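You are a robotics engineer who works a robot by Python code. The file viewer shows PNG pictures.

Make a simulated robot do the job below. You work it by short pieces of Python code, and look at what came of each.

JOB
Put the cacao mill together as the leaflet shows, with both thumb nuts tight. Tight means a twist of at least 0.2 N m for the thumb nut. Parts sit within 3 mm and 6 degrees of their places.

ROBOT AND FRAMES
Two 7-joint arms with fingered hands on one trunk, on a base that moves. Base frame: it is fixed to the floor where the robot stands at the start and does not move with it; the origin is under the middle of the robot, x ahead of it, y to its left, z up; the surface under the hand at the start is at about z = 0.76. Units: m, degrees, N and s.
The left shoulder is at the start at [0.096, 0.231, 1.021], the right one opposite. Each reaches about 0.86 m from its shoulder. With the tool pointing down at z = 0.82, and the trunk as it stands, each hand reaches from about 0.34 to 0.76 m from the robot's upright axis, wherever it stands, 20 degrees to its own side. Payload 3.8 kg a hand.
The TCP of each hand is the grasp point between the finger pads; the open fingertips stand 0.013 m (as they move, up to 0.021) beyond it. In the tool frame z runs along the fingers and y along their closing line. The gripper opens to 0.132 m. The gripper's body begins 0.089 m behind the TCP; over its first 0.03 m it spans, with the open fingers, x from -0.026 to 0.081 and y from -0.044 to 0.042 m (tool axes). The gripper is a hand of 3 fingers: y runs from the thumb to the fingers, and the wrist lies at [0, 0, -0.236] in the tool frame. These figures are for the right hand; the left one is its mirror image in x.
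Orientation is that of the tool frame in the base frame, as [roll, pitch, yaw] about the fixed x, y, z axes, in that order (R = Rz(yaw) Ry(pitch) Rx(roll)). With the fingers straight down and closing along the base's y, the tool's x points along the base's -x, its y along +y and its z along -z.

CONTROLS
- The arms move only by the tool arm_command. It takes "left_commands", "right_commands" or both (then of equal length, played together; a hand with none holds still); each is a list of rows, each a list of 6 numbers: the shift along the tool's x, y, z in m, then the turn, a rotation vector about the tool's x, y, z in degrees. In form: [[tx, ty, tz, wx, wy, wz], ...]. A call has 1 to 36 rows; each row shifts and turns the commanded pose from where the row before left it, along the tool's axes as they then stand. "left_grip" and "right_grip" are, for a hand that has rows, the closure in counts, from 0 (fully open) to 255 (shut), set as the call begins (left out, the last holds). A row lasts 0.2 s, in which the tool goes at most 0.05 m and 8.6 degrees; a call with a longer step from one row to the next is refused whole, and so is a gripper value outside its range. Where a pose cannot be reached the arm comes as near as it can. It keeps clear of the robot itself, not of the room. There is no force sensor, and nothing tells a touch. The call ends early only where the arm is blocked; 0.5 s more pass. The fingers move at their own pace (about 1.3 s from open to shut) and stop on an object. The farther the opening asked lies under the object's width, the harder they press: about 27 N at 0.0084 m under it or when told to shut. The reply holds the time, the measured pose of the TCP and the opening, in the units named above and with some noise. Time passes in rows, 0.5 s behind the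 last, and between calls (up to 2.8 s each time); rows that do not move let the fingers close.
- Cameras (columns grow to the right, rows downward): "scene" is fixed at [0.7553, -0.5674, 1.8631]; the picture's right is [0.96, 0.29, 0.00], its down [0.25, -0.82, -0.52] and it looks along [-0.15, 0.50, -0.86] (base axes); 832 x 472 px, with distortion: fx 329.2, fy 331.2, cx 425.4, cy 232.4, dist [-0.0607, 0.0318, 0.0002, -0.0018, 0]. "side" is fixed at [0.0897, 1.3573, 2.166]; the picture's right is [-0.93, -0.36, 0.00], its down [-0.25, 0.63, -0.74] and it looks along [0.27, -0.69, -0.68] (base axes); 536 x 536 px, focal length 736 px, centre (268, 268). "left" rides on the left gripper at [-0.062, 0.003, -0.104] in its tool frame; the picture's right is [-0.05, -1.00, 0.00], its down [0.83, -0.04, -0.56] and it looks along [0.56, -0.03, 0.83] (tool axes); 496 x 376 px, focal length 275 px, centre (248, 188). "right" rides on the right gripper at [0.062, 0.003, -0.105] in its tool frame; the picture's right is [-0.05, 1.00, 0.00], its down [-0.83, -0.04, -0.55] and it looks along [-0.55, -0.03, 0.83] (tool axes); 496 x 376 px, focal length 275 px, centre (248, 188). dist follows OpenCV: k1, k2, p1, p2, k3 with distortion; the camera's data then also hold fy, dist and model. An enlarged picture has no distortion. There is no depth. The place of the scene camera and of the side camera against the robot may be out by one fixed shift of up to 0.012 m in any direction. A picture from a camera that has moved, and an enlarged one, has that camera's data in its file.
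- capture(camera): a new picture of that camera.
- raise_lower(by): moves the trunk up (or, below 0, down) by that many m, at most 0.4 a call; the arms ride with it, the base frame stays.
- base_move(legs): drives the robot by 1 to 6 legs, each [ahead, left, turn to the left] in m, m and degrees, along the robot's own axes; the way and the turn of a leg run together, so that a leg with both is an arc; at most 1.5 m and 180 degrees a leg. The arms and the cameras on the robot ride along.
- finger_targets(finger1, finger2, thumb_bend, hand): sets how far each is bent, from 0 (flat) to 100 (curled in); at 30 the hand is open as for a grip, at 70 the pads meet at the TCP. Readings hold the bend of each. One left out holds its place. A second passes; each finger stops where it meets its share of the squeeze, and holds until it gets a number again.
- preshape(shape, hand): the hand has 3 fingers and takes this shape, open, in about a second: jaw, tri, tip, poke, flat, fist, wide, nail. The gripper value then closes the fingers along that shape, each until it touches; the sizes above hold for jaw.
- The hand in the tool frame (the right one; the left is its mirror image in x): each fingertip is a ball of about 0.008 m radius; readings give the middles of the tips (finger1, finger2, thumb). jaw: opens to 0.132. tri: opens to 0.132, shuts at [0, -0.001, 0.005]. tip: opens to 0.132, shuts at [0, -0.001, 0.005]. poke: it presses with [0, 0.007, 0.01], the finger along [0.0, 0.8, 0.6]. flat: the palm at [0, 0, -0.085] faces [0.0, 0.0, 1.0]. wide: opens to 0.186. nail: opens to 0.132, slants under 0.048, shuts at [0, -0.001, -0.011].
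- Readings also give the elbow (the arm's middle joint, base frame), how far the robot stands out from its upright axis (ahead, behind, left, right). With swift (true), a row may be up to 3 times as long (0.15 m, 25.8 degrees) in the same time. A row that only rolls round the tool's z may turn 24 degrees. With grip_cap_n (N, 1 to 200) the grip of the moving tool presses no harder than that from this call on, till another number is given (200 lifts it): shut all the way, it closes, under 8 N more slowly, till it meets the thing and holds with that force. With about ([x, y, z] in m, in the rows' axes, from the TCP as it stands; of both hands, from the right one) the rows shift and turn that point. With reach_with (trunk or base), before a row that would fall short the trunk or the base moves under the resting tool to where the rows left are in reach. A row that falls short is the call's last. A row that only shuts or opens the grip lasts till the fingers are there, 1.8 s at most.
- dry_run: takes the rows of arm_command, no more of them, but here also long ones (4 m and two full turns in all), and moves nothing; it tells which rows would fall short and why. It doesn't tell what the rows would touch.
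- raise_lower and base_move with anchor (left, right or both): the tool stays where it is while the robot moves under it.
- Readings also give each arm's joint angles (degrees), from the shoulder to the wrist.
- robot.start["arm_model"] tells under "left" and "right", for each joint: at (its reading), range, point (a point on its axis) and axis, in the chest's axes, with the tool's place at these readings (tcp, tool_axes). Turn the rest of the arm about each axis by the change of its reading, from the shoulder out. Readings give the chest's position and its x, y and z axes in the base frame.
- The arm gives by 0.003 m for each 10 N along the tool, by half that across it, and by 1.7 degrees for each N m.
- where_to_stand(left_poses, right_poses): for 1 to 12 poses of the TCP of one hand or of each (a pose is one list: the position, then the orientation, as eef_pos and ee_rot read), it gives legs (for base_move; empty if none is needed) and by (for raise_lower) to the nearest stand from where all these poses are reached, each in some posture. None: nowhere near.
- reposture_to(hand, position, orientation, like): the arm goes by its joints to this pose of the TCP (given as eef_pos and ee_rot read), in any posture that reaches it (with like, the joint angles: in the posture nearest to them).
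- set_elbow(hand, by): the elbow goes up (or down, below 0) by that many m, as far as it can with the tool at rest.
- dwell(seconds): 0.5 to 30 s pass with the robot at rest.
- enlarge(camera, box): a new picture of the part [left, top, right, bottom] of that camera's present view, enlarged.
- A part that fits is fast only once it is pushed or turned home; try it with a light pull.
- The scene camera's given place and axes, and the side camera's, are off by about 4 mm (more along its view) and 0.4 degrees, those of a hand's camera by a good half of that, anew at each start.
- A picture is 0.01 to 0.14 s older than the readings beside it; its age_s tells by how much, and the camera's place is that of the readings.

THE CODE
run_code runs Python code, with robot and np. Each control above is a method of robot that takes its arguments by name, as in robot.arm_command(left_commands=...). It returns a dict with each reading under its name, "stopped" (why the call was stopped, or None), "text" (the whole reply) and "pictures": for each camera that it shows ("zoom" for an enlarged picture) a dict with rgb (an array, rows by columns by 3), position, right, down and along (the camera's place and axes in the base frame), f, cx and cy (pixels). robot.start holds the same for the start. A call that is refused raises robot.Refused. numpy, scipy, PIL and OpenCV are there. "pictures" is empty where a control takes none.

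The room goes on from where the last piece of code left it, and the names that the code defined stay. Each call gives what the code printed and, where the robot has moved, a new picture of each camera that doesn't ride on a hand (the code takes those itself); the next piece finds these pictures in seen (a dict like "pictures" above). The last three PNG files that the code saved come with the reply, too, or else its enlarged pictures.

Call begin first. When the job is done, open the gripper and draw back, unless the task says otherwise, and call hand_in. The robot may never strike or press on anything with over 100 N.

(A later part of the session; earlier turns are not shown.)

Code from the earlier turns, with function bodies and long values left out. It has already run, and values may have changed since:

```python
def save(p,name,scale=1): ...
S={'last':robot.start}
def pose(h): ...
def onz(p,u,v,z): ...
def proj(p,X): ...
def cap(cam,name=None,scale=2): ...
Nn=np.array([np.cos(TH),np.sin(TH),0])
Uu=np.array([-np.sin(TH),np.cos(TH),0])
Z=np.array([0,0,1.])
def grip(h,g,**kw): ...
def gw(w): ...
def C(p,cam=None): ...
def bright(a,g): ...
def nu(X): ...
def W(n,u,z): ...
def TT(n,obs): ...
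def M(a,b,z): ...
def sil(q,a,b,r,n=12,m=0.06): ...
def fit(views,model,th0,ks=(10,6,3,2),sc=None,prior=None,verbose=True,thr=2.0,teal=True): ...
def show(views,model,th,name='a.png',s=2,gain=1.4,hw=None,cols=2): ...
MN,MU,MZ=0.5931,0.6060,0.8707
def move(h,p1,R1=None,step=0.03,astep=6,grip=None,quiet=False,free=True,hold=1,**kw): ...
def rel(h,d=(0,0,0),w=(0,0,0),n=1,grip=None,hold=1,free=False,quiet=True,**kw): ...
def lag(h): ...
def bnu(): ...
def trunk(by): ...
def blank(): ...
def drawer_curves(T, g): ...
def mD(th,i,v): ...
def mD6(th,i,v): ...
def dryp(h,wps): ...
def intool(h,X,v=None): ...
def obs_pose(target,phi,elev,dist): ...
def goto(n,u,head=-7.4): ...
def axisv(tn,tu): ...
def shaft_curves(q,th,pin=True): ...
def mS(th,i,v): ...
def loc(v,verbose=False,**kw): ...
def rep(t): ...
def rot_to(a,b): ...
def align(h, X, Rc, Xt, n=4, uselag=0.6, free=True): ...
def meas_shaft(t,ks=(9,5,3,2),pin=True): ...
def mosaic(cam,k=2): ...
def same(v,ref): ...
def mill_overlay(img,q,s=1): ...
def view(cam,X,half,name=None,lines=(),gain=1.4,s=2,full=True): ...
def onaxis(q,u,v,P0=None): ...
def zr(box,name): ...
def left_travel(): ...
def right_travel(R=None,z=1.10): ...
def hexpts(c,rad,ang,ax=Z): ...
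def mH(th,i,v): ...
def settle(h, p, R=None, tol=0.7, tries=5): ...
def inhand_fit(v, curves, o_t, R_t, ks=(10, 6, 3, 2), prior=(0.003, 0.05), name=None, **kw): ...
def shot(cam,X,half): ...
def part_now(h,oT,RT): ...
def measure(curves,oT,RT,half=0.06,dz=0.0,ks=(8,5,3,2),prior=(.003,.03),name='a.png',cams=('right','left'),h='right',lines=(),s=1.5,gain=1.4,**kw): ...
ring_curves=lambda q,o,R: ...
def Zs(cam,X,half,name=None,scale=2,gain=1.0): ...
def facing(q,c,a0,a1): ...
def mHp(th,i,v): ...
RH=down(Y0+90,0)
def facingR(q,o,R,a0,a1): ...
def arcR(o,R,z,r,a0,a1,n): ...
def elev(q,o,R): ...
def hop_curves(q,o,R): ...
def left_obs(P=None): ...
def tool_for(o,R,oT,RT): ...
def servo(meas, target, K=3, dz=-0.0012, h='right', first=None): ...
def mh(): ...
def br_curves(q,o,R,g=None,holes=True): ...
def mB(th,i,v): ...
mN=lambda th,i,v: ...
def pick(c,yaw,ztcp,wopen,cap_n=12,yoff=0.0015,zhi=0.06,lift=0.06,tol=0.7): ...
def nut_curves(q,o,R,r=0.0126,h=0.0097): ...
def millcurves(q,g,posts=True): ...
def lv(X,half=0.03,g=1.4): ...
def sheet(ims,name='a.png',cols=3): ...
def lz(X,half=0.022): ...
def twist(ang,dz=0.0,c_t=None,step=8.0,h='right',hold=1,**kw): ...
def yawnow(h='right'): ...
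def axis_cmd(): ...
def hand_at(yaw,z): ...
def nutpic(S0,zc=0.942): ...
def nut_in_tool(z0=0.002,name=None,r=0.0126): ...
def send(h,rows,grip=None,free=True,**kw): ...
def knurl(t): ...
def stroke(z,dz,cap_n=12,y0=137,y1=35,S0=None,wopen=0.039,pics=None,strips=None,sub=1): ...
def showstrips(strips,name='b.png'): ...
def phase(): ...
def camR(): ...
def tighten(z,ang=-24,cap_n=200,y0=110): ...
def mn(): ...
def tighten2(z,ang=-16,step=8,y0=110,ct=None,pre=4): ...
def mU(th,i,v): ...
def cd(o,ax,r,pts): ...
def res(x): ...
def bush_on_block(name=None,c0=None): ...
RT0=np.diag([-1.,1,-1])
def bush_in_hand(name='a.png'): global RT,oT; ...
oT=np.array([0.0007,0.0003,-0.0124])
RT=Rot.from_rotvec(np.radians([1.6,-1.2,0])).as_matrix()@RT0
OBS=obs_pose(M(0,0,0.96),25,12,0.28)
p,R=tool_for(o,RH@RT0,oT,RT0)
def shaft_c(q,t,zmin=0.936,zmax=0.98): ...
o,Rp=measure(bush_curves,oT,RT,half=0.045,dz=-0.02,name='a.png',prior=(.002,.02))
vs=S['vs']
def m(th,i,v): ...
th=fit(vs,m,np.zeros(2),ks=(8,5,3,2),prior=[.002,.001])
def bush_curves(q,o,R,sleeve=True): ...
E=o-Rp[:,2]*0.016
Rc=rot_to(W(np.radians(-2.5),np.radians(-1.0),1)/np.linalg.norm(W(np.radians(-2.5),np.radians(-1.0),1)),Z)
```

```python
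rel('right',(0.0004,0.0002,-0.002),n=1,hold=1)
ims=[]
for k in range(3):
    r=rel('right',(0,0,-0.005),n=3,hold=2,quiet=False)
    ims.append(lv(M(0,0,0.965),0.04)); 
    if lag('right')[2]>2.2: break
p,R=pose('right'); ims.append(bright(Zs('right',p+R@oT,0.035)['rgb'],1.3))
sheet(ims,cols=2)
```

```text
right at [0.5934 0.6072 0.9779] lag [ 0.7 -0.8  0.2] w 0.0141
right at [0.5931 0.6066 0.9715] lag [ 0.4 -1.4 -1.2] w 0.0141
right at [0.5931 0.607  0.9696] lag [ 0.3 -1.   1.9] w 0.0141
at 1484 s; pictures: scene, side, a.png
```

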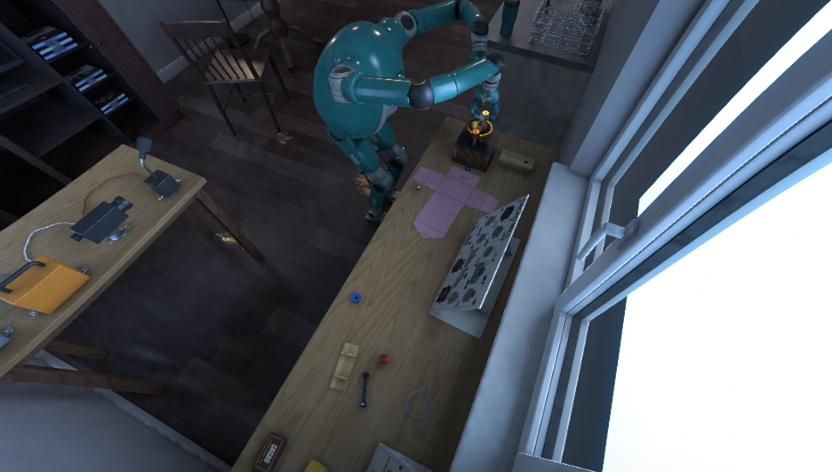

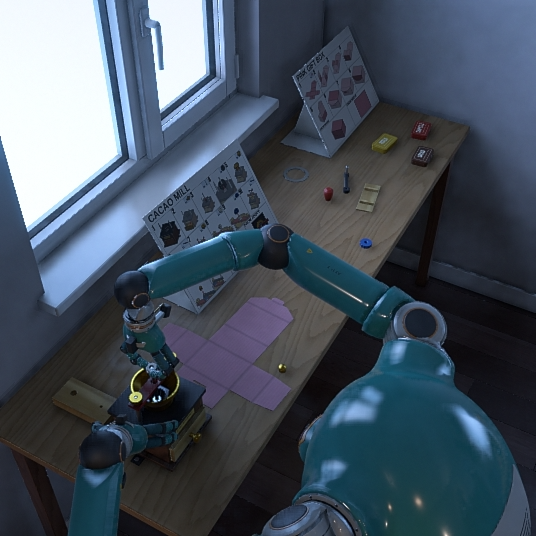

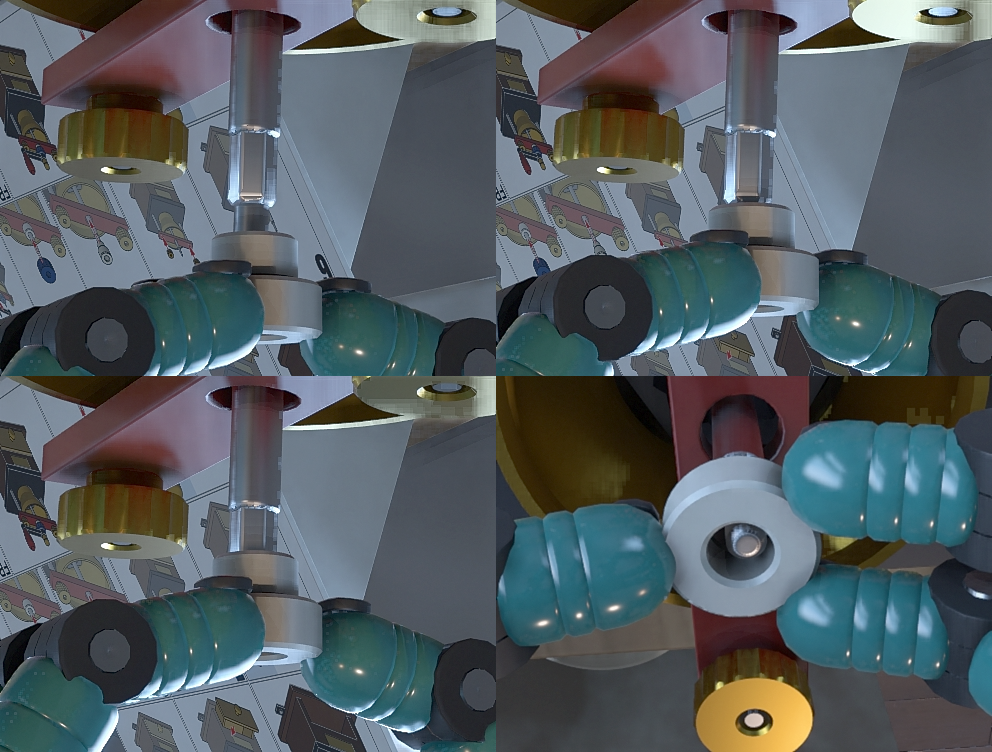

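```python
ims=[]
rel('right',(-0.0005,0,0),n=1,hold=0)
for k in range(4):
    r=rel('right',(0,0,-0.005),n=3,hold=2,quiet=False)
    ims.append(lv(M(0,0,0.952),0.04)); 
    if lag('right')[2]>2.6: break
p,R=pose('right'); ims.append(bright(Zs('right',p+R@oT,0.035)['rgb'],1.3))
sheet(ims,cols=3)
```

```text
right at [0.5923 0.6064 0.963 ] lag [ 0.1 -1.6  0.3] w 0.0141
right at [0.5932 0.6067 0.9585] lag [ 1.  -1.4  0.8] w 0.0141
right at [0.5913 0.6076 0.9529] lag [-0.9 -0.5  0.2] w 0.0141
right at [0.5918 0.6068 0.9486] lag [-0.4 -1.4  0.9] w 0.0141
at 1488 s; pictures: scene, side, a.png
```

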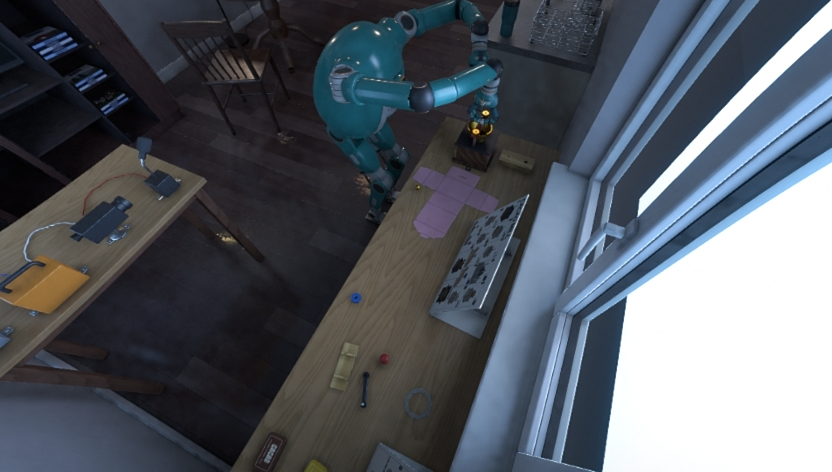

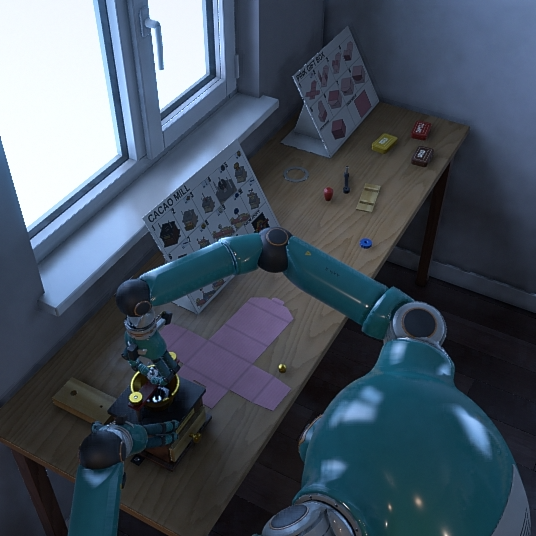

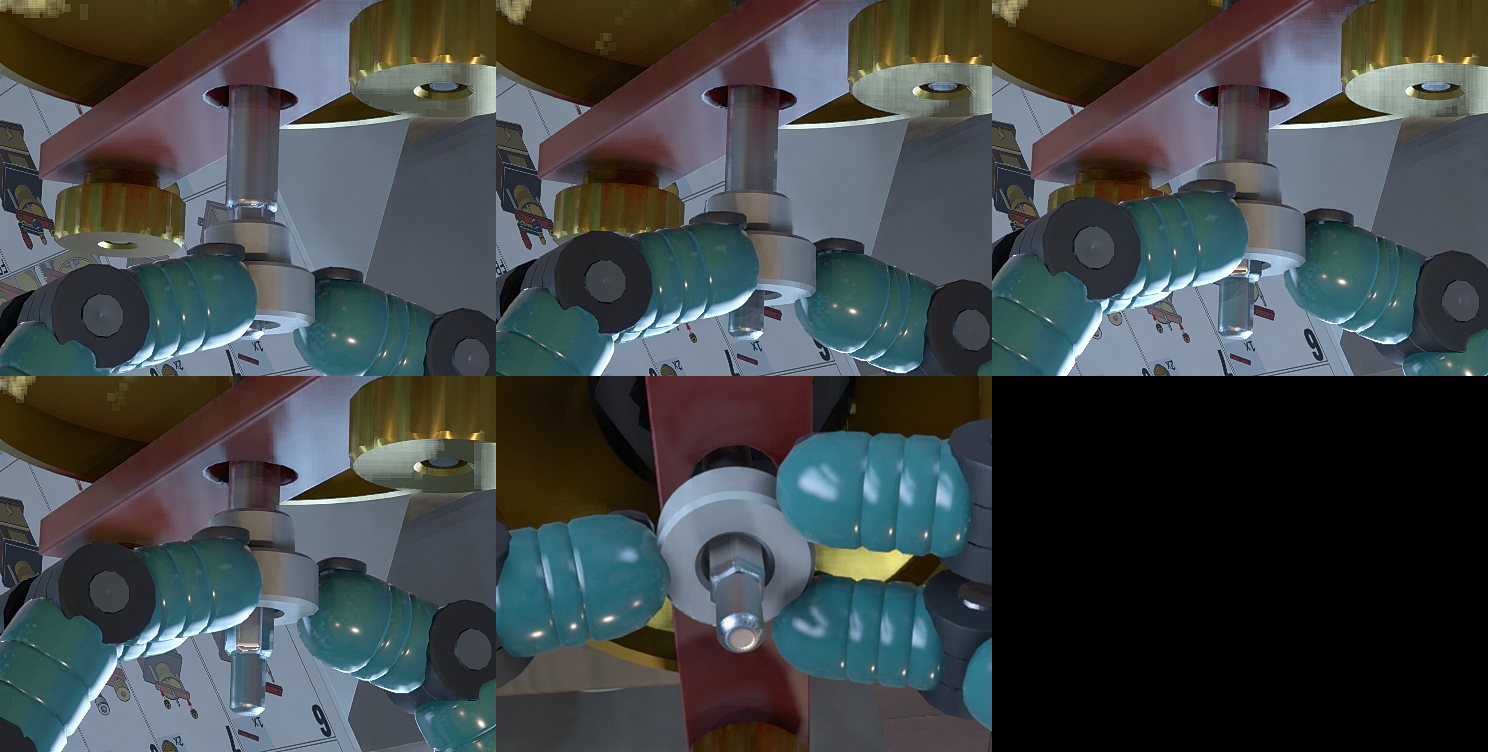

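```python
ims=[]
rel('right',(-0.0003,-0.0003,0),n=1,hold=0)
for dz in (0.005,0.004,0.003,0.003):
    r=rel('right',(0,0,-dz),n=3,hold=2,quiet=False)
    ims.append(lv(M(0,0,0.945),0.035)); 
    if lag('right')[2]>2.4: break
p,R=pose('right'); ims.append(bright(Zs('right',p+R@oT,0.035)['rgb'],1.3))
sheet(ims,cols=3)
```

```text
right at [0.5912 0.6064 0.9432] lag [-0.6 -1.5  0.5] w 0.0141
right at [0.5921 0.6055 0.9401] lag [ 0.3 -2.4  1.4] w 0.014
right at [0.5917 0.6078 0.9376] lag [-0.2 -0.1  1.9] w 0.0139
right at [0.5917 0.6081 0.937 ] lag [-0.1  0.3  4.3] w 0.0137
at 1493 s; pictures: scene, side, a.png
```

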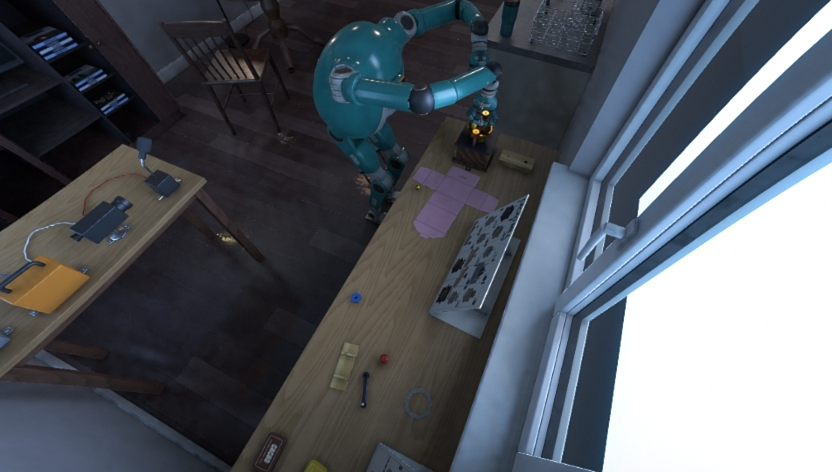

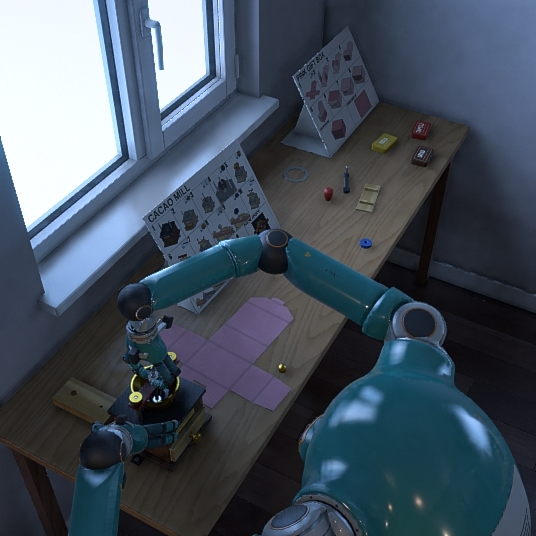

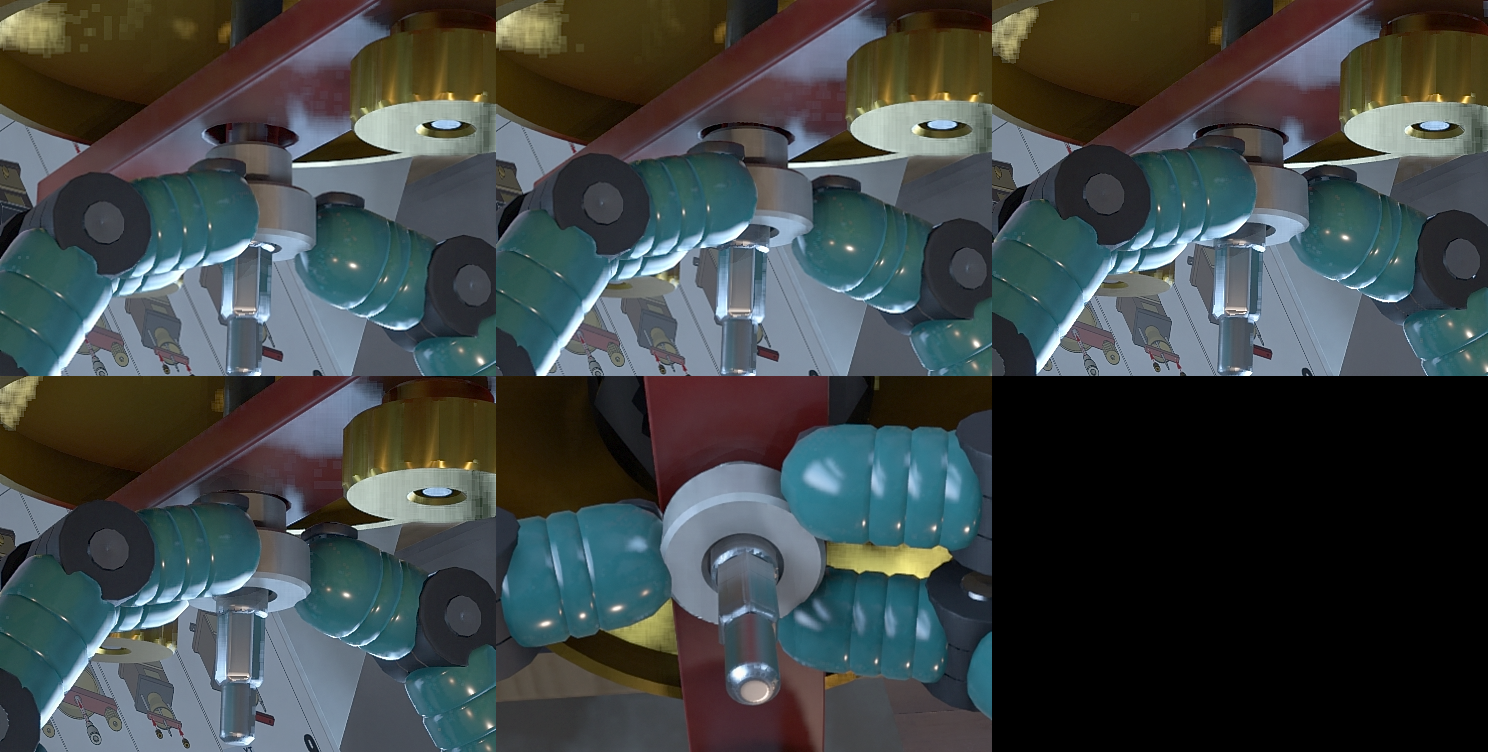

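```python
ims=[]
r=rel('right',(0,0,0.005),n=2,hold=1,quiet=False)
r=rel('right',(0.0009,-0.0012,0),n=1,hold=2,quiet=False)
ims.append(lv(M(0,0,0.945),0.035))
for dz in (0.003,0.003):
    r=rel('right',(0,0,-dz),n=3,hold=2,quiet=False)
    ims.append(lv(M(0,0,0.945),0.035)); 
    if lag('right')[2]>2.4: break
p,R=pose('right'); ims.append(bright(Zs('right',p+R@oT,0.035)['rgb'],1.3))
sheet(ims,cols=2)
```

```text
right at [0.5914 0.6068 0.9391] lag [-0.4 -0.9  1.4] w 0.0127
right at [0.5919 0.6054 0.9387] lag [-0.9 -1.2  1. ] w 0.013
right at [0.592  0.6047 0.9382] lag [-0.6 -1.8  3.5] w 0.013
at 1496 s; pictures: scene, side, a.png
```

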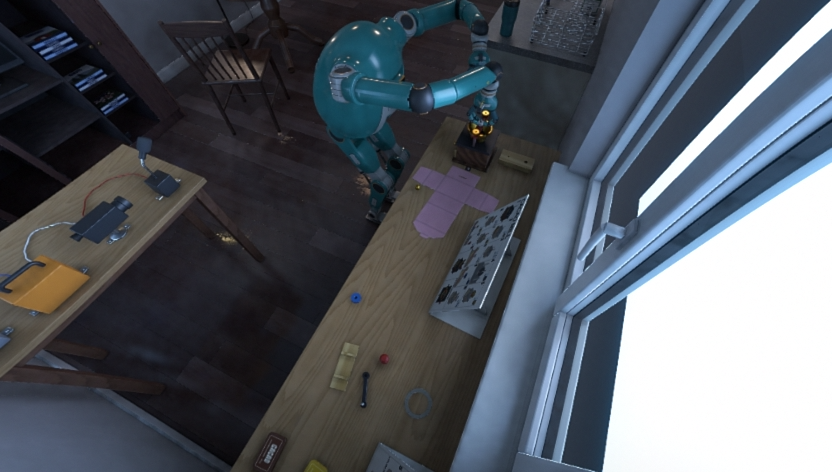

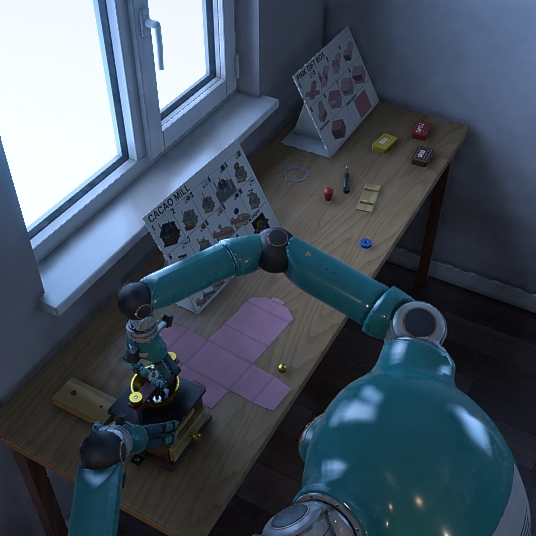

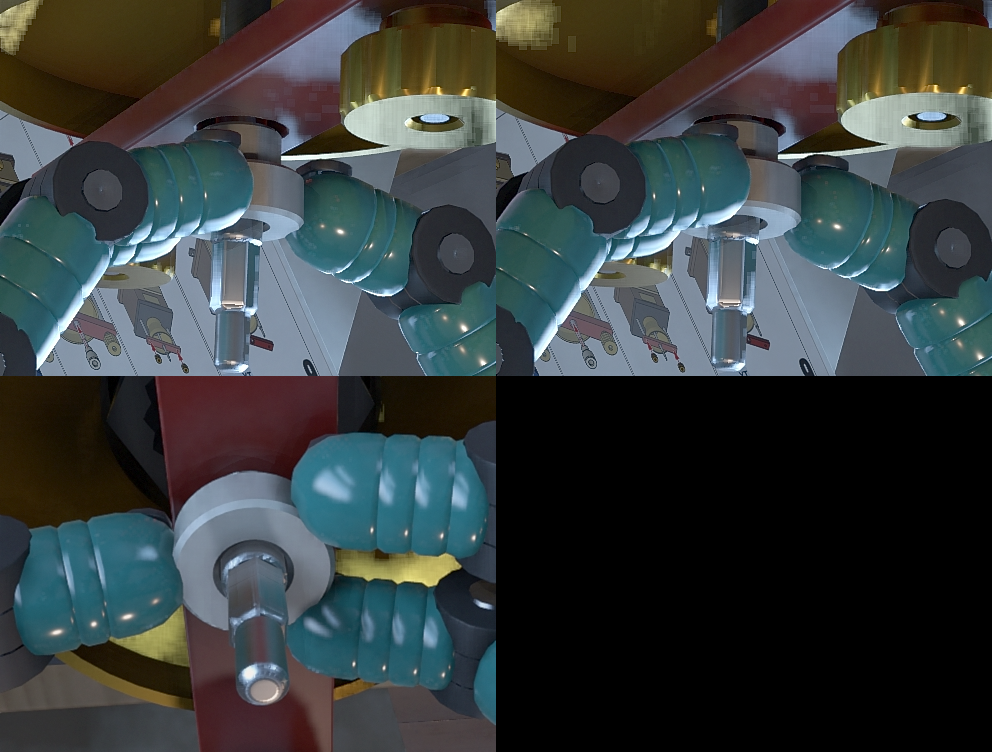

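```python
r=rel('right',(0,0,0.003),n=2,hold=1,quiet=False)
r=grip('right',gw(0.036)); r=rel('right',hold=2,quiet=False)
a=Zs('left',M(0,0,0.945),0.025,'a.png',gain=1.4)
b=Zs('right',M(0,0,0.945),0.03,'b.png',gain=1.3)
```

```text
right at [0.5916 0.6048 0.9392] lag [-1.1 -1.7  1.5] w 0.013
right at [0.5917 0.6048 0.939 ] lag [-1.  -1.8  1.3] w 0.0352
at 1499 s; pictures: scene, side, a.png, b.png
```

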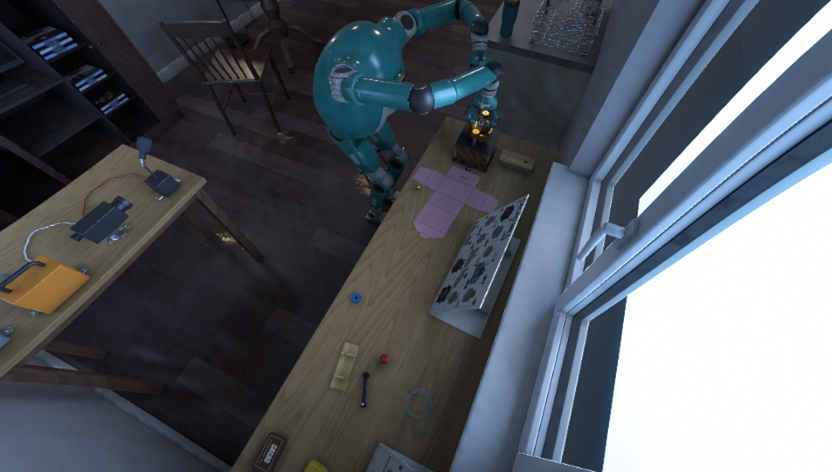

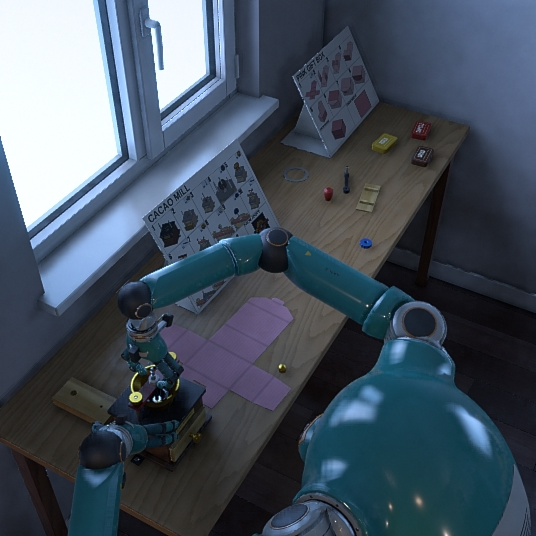

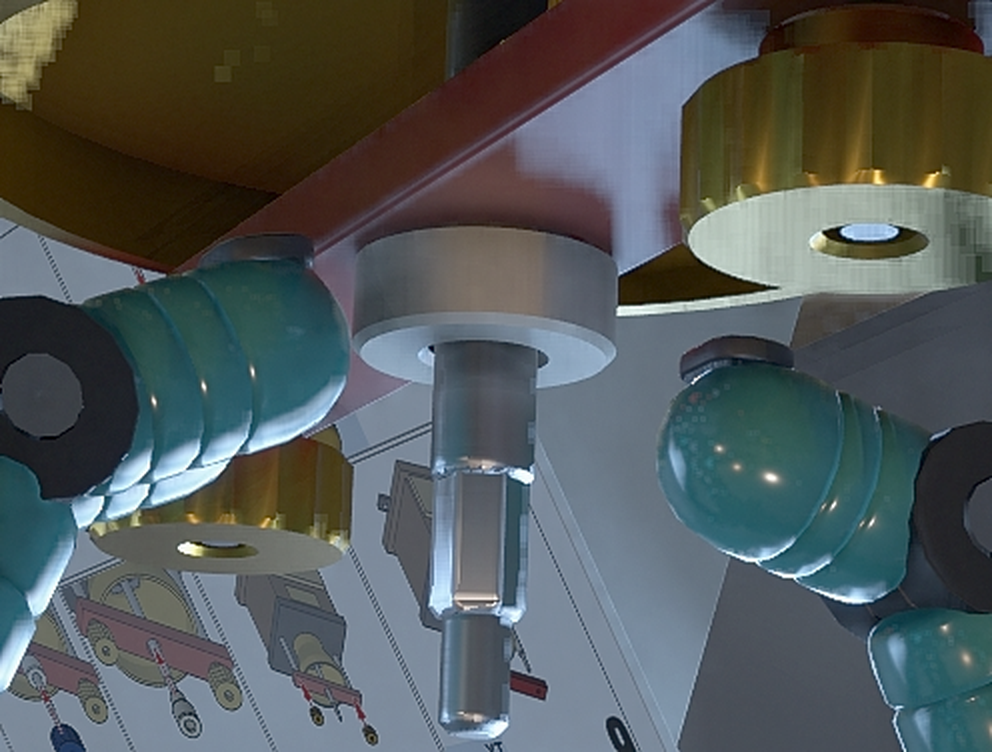

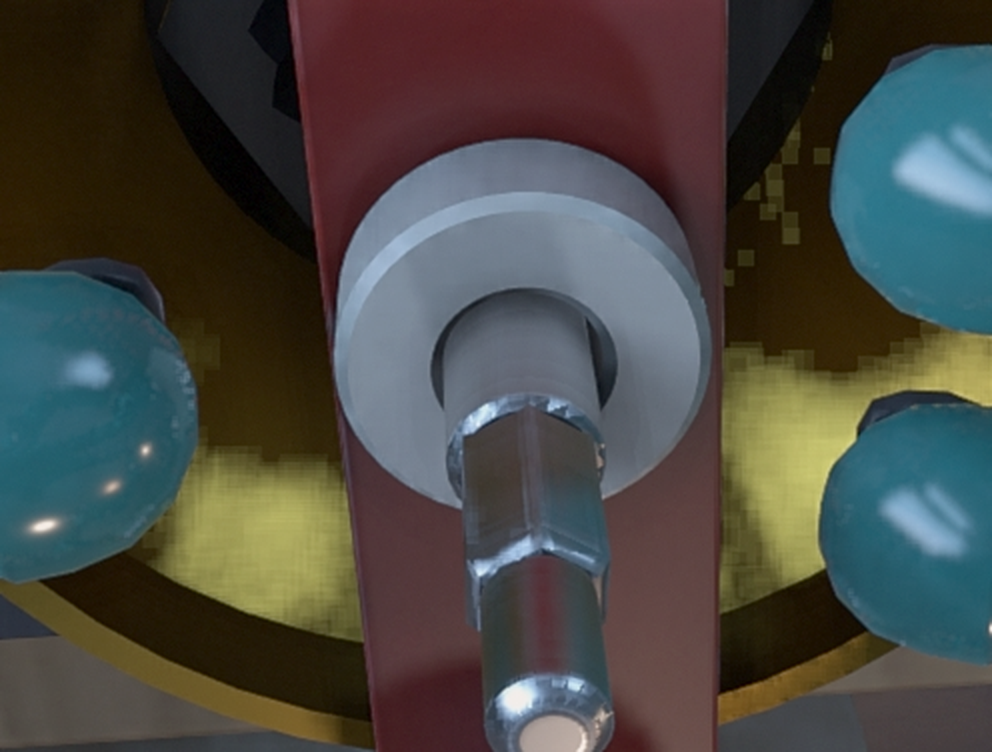

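```python
rel('right',(0,0,0.06),n=8,free=True,quiet=False)
move('right',M(-0.03,-0.03,1.10),RH,step=0.02)
p=cap('left'); save(bright(p['rgb'],1.3),'a.png',2)
LF=W(0.77,0.05,0.88)
z=Zs('side',LF,0.17,'b.png',scale=2,gain=1.3)
```

```text
right at [0.5931 0.6045 0.999 ] lag [ 0.3 -1.5  1. ] w 0.0352
right at [0.5625 0.5746 1.1   ] err [-0.6 -1.4  0. ] [ 0.2 -0.1 -0.2] J [134, 44, -75, 75, 112, -103, -116] w 0.0352
at 1502 s; pictures: scene, side, a.png, b.png
```

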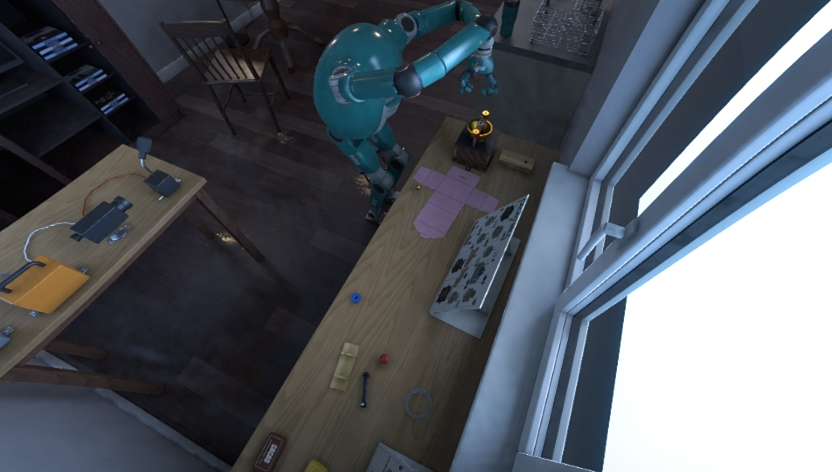

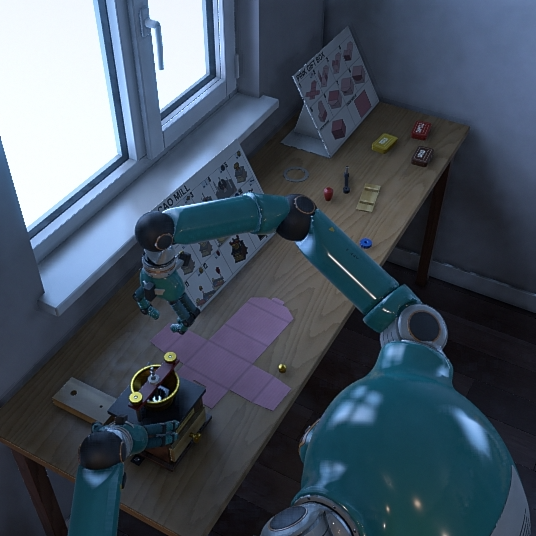

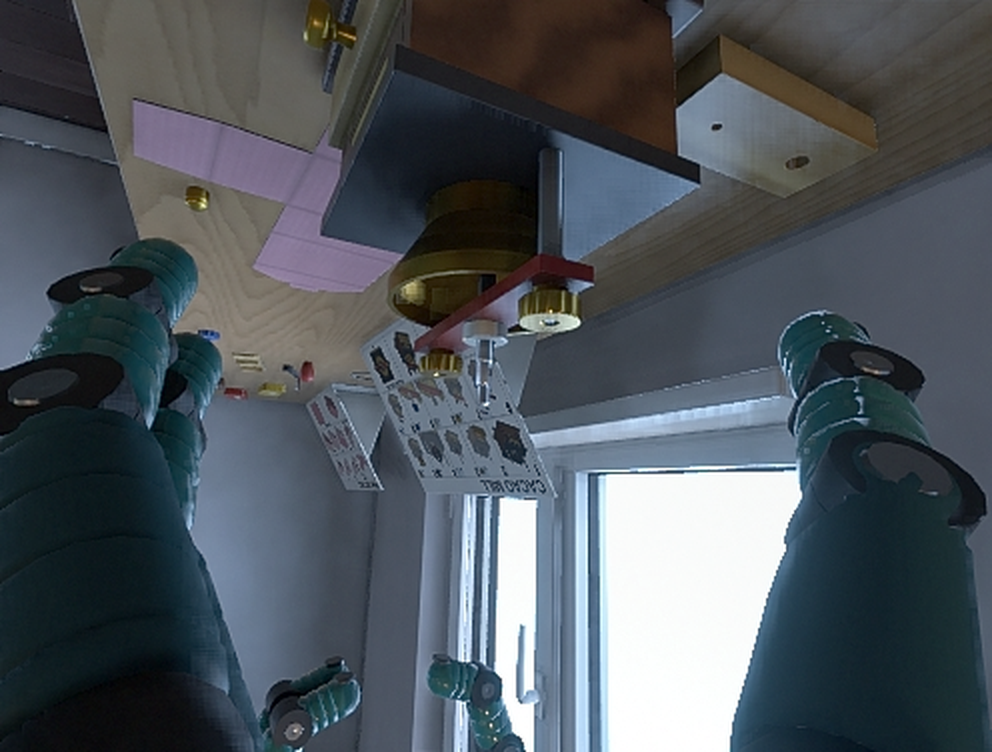

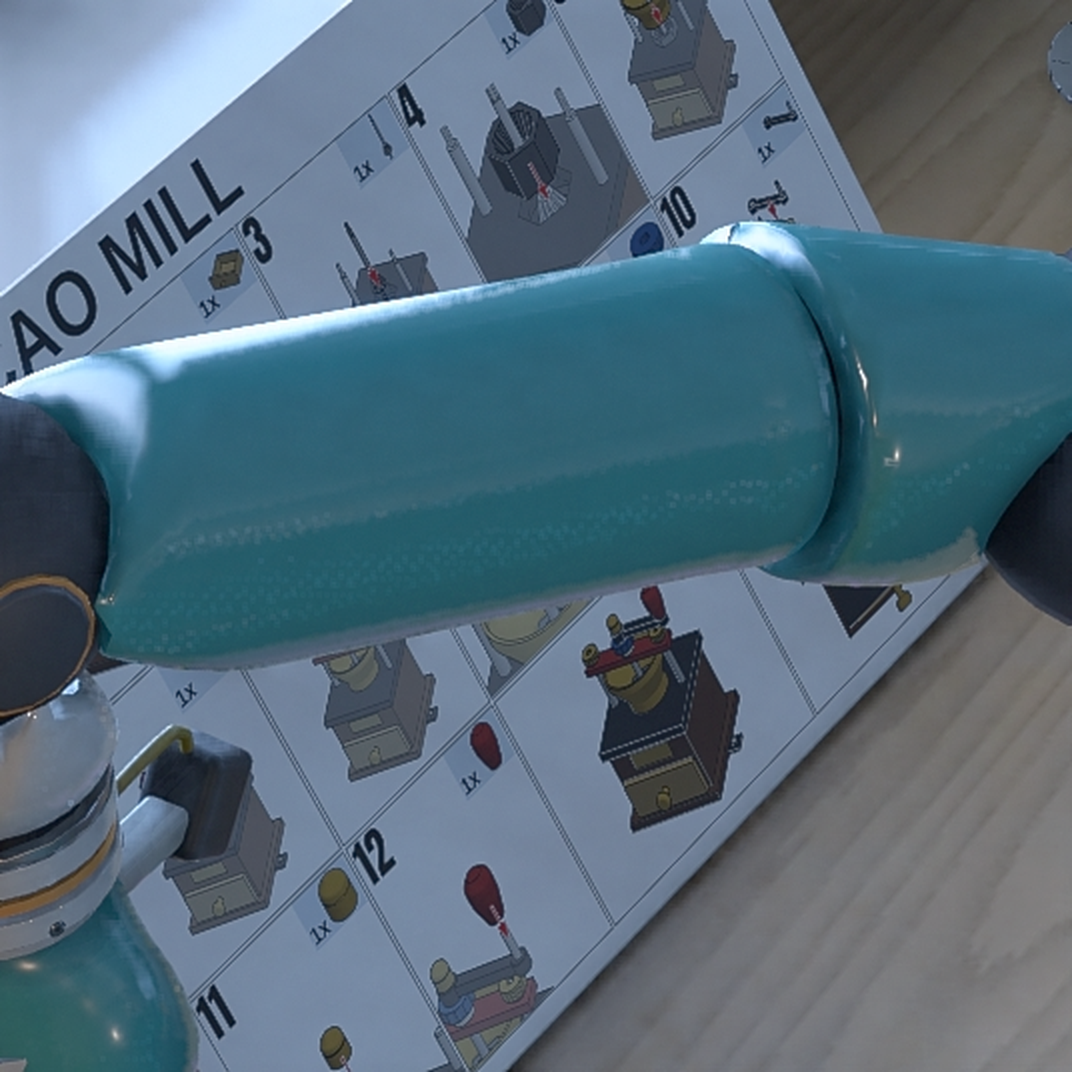

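```python
left_travel(); right_travel(RH)
goto(-0.02,-0.05); trunk(-0.1)
WH=W(0.439,-0.202,0.768)
move('right',WH+Z*0.13+W(0,0.0,0),RH,step=0.025)
p=cap('right','a.png')
Zs('right',WH,0.04,'b.png',gain=1.3)
Zs('side',W(0.77,0.0,0.87),0.13,'c.png',scale=2,gain=1.3); None
```

```text
base [-0.0133 -0.0605] -6.6 stopped None t 1513.8
trunk [-0.306, 0.176] None
right at [ 0.4374 -0.201   0.8968] err [-1.6  1.  -1.2] [-0.  -0.3 -0.1] J [122, 70, -64, 116, 106, -98, -102] w 0.0352
at 1517 s; pictures: scene, side, a.png, b.png, c.png
```

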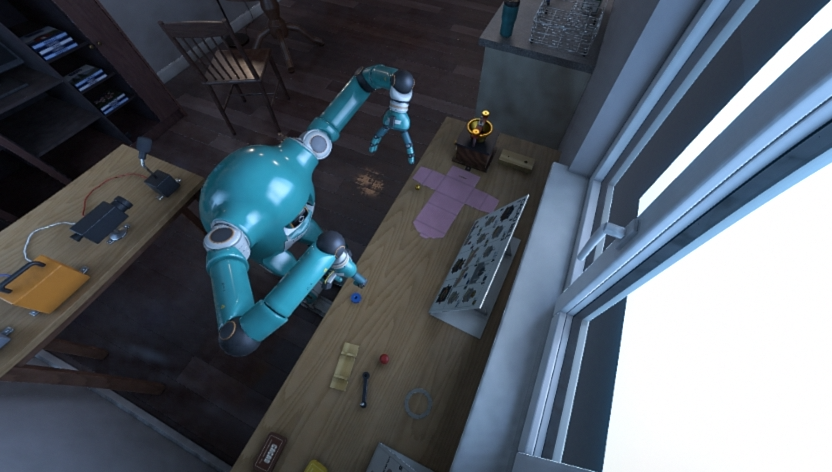

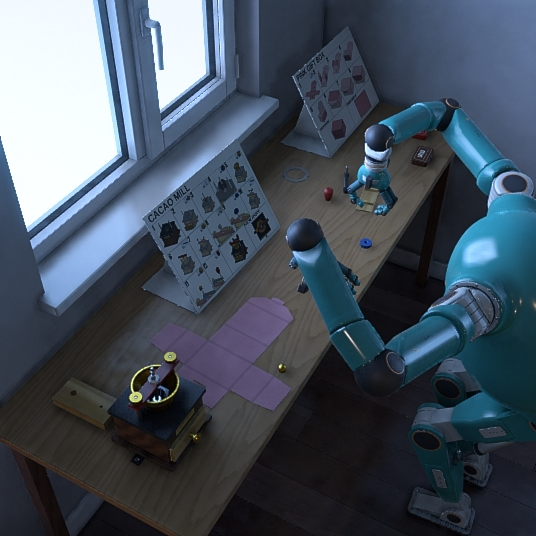

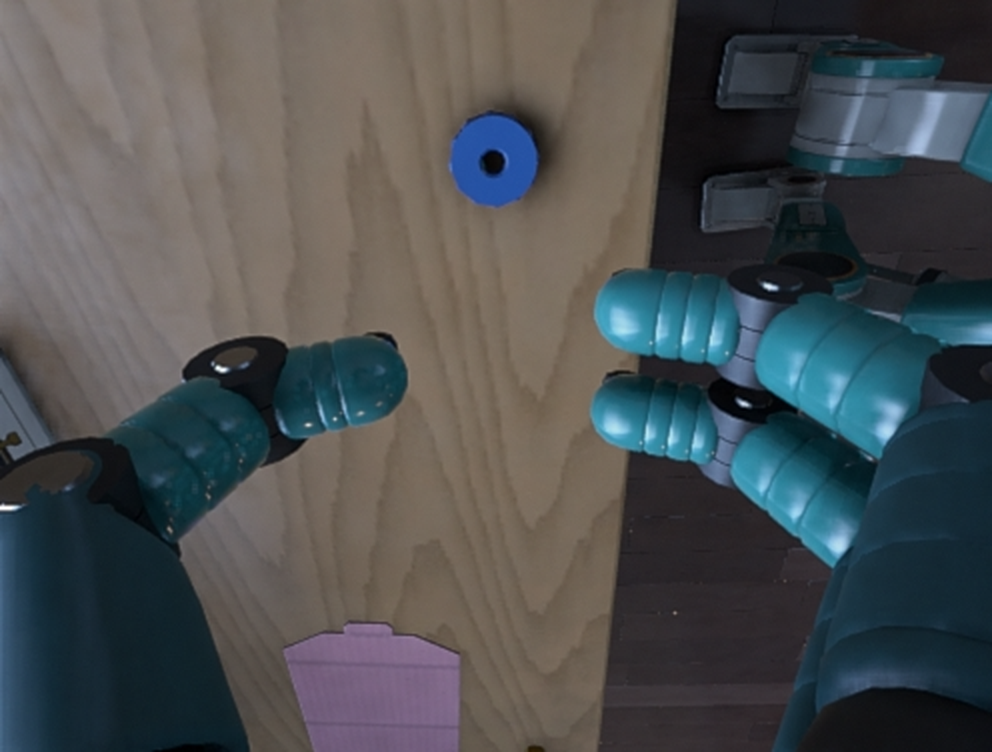

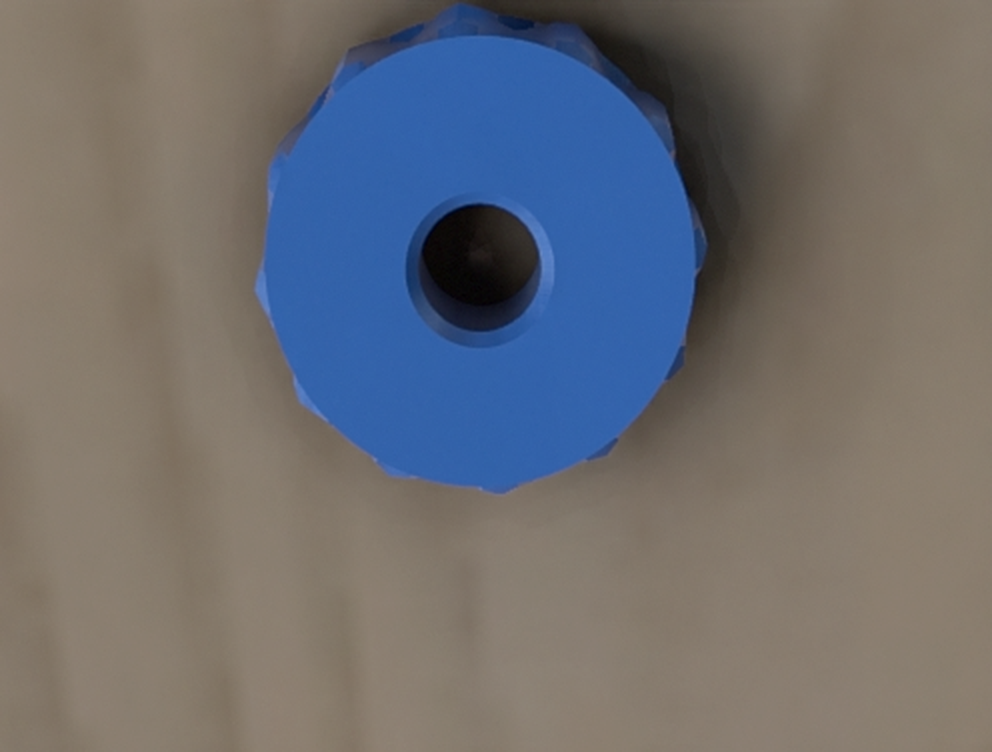

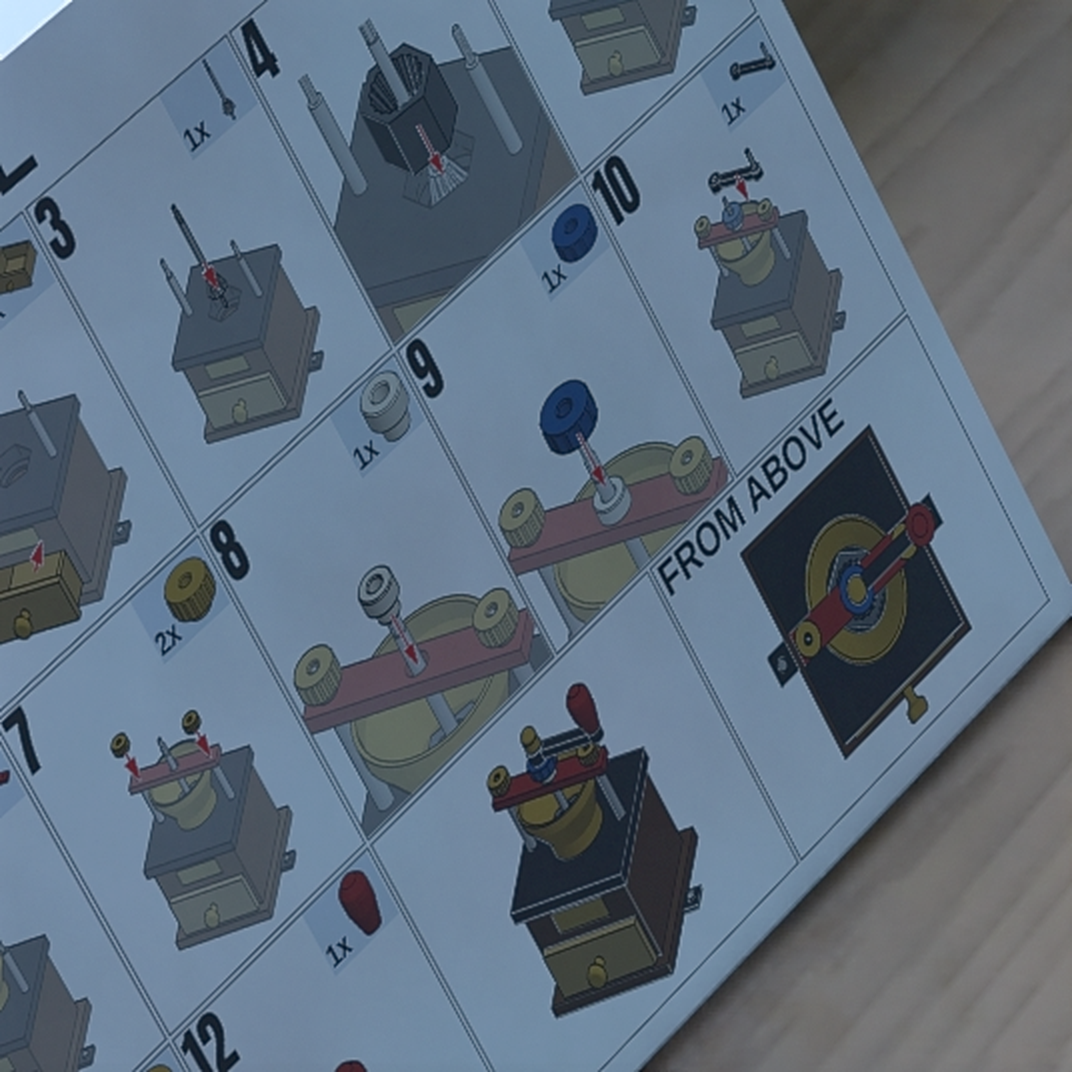

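```python
v1=Zs('right',WH,0.04); q=C(v1)
c=onz(q,480/2,268/2,0.7695); print('centre',nu(c))
for (a,b) in [(265,268),(695,268),(420,268),(540,268),(406,268),(554,268)]: print(np.round(np.linalg.norm(onz(q,a/2,b/2,0.7695)-c)*1000,2))
WH=c
grip('right',gw(0.047))
move('right',W(*nu(c)[:2],0.80),RH,step=0.02)
v2=Zs('right',WH,0.03,'a.png',gain=1.3)
move('right',W(nu(c)[0],nu(c)[1]-0.06,0.80),RH,step=0.02)
v3=Zs('right',WH,0.03,'b.png',gain=1.3)
```

```text
centre [ 0.4398 -0.2107  0.7695]
17.05
17.02
4.76
4.75
5.87
5.86
right at [ 0.4399 -0.2098  0.8022] err [0.1 0.9 2.2] [ 0.1 -0.2 -0.1] J [111, 70, -69, 120, 95, -89, -103] w 0.0486
right at [ 0.4402 -0.2703  0.7985] err [ 0.4  0.4 -1.5] [-0.   0.2  0.1] J [107, 80, -67, 122, 96, -88, -111] w 0.0486
at 1521 s; pictures: scene, side, a.png, b.png
```

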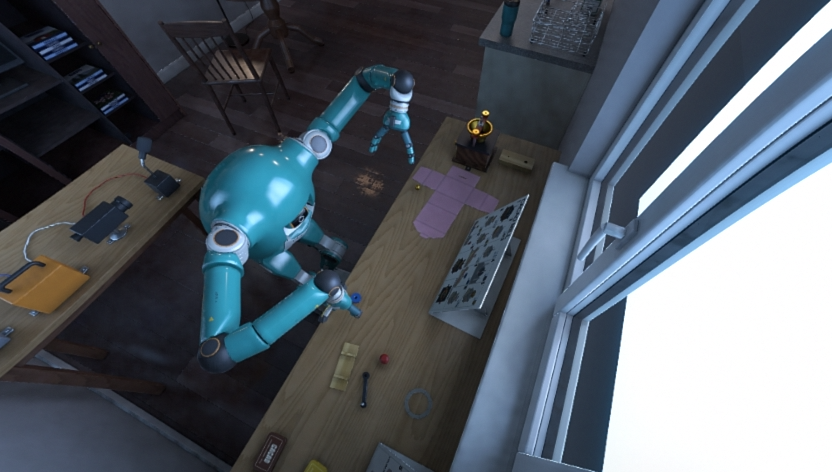

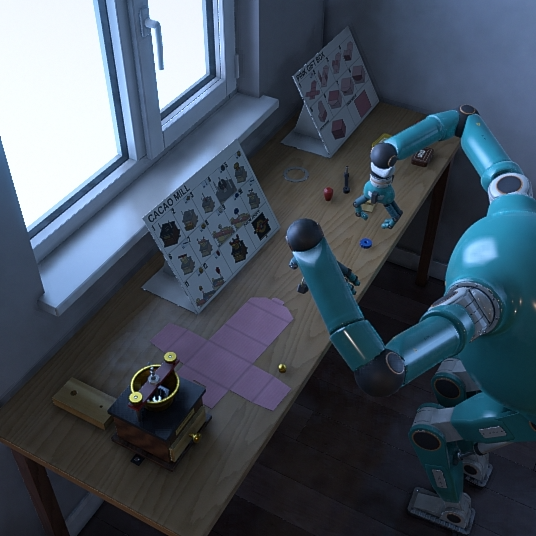

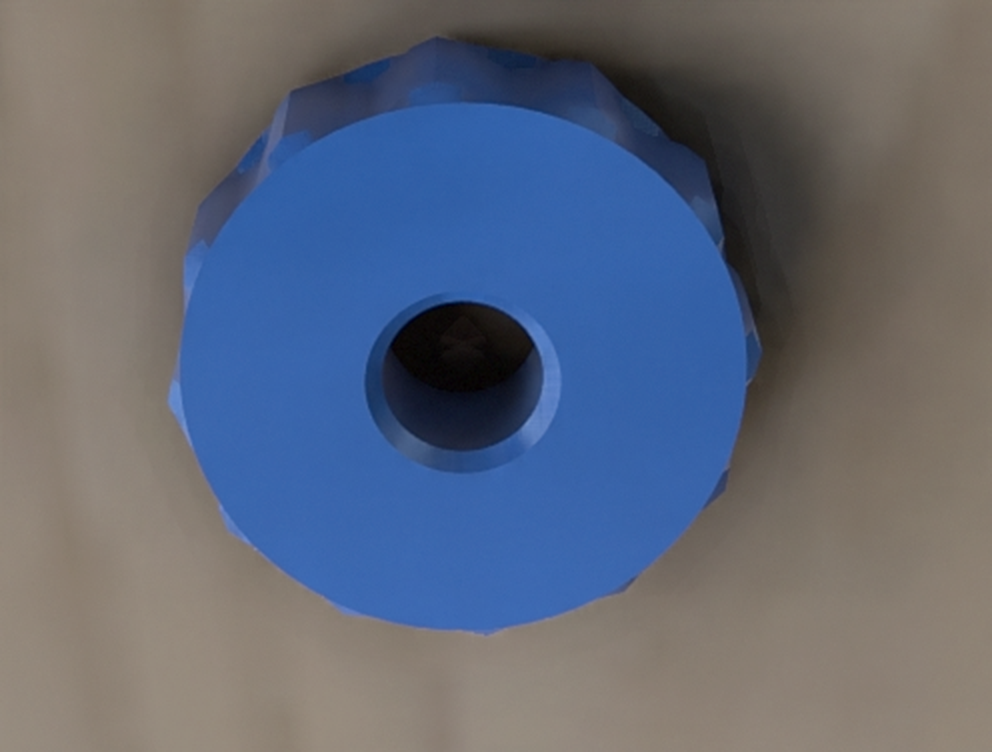

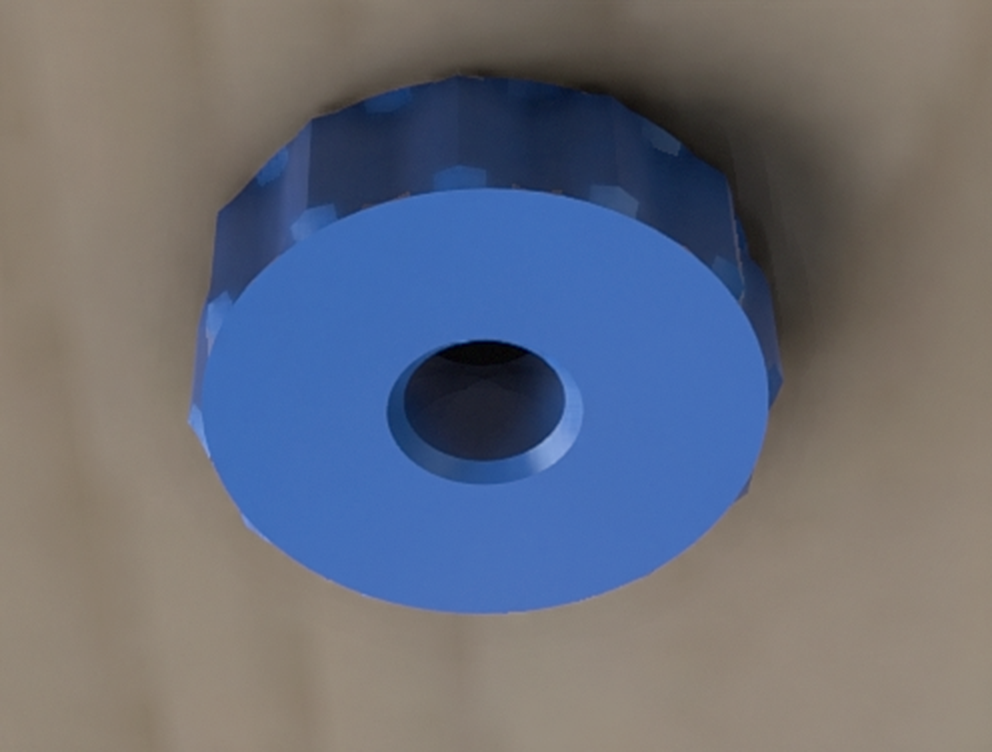

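```python
X=TT('wheel',[(C(v1),480,268,2),(C(v2),463,381,2),(C(v3),485,412,2)])
I3=np.column_stack([Nn,Uu,Z])
def m(th,i,v):
    q=C(v); o=X+W(*th[:3]); return q,[arcR(o,I3,0,0.017+th[3],0,360,60),arcR(o,I3,0,0.00587+th[4],*facingR(q,o,I3,100,260),20)]
th=fit([v1,v2,v3],m,np.zeros(5),ks=(12,7,4,2)); print(th*1000,nu(X+W(*th[:3])))
WH=X+W(*th[:3]); RW=0.017+th[3]; RWb=0.00587+th[4]
q=C(v3); a=onz(q,460/2,189/2,WH[2]); d=(a-WH); d/=np.linalg.norm(d)
for dz in (0.008,0.009,0.01,0.011,0.012): print(dz,proj(q,WH+d*0.0178-Z*dz)*2)
show([v1,v2,v3],m,th,'a.png',s=1,cols=3)
```

```text
wheel [ 0.4406 -0.212   0.7741] [1.05 1.19 0.22]
fit: n [41, 29, 77] med px [1.09, 1.07, 0.21]
[-0.0576  0.8735 -0.625  -0.1285 -1.565 ] [ 0.4406 -0.2111  0.7734]
0.008 [457.8459  92.3996]
0.009 [457.7561  82.3496]
0.01 [457.6671  72.3972]
0.011 [457.579   62.5409]
0.012 [457.4918  52.7795]
at 1521 s; pictures: a.png
```

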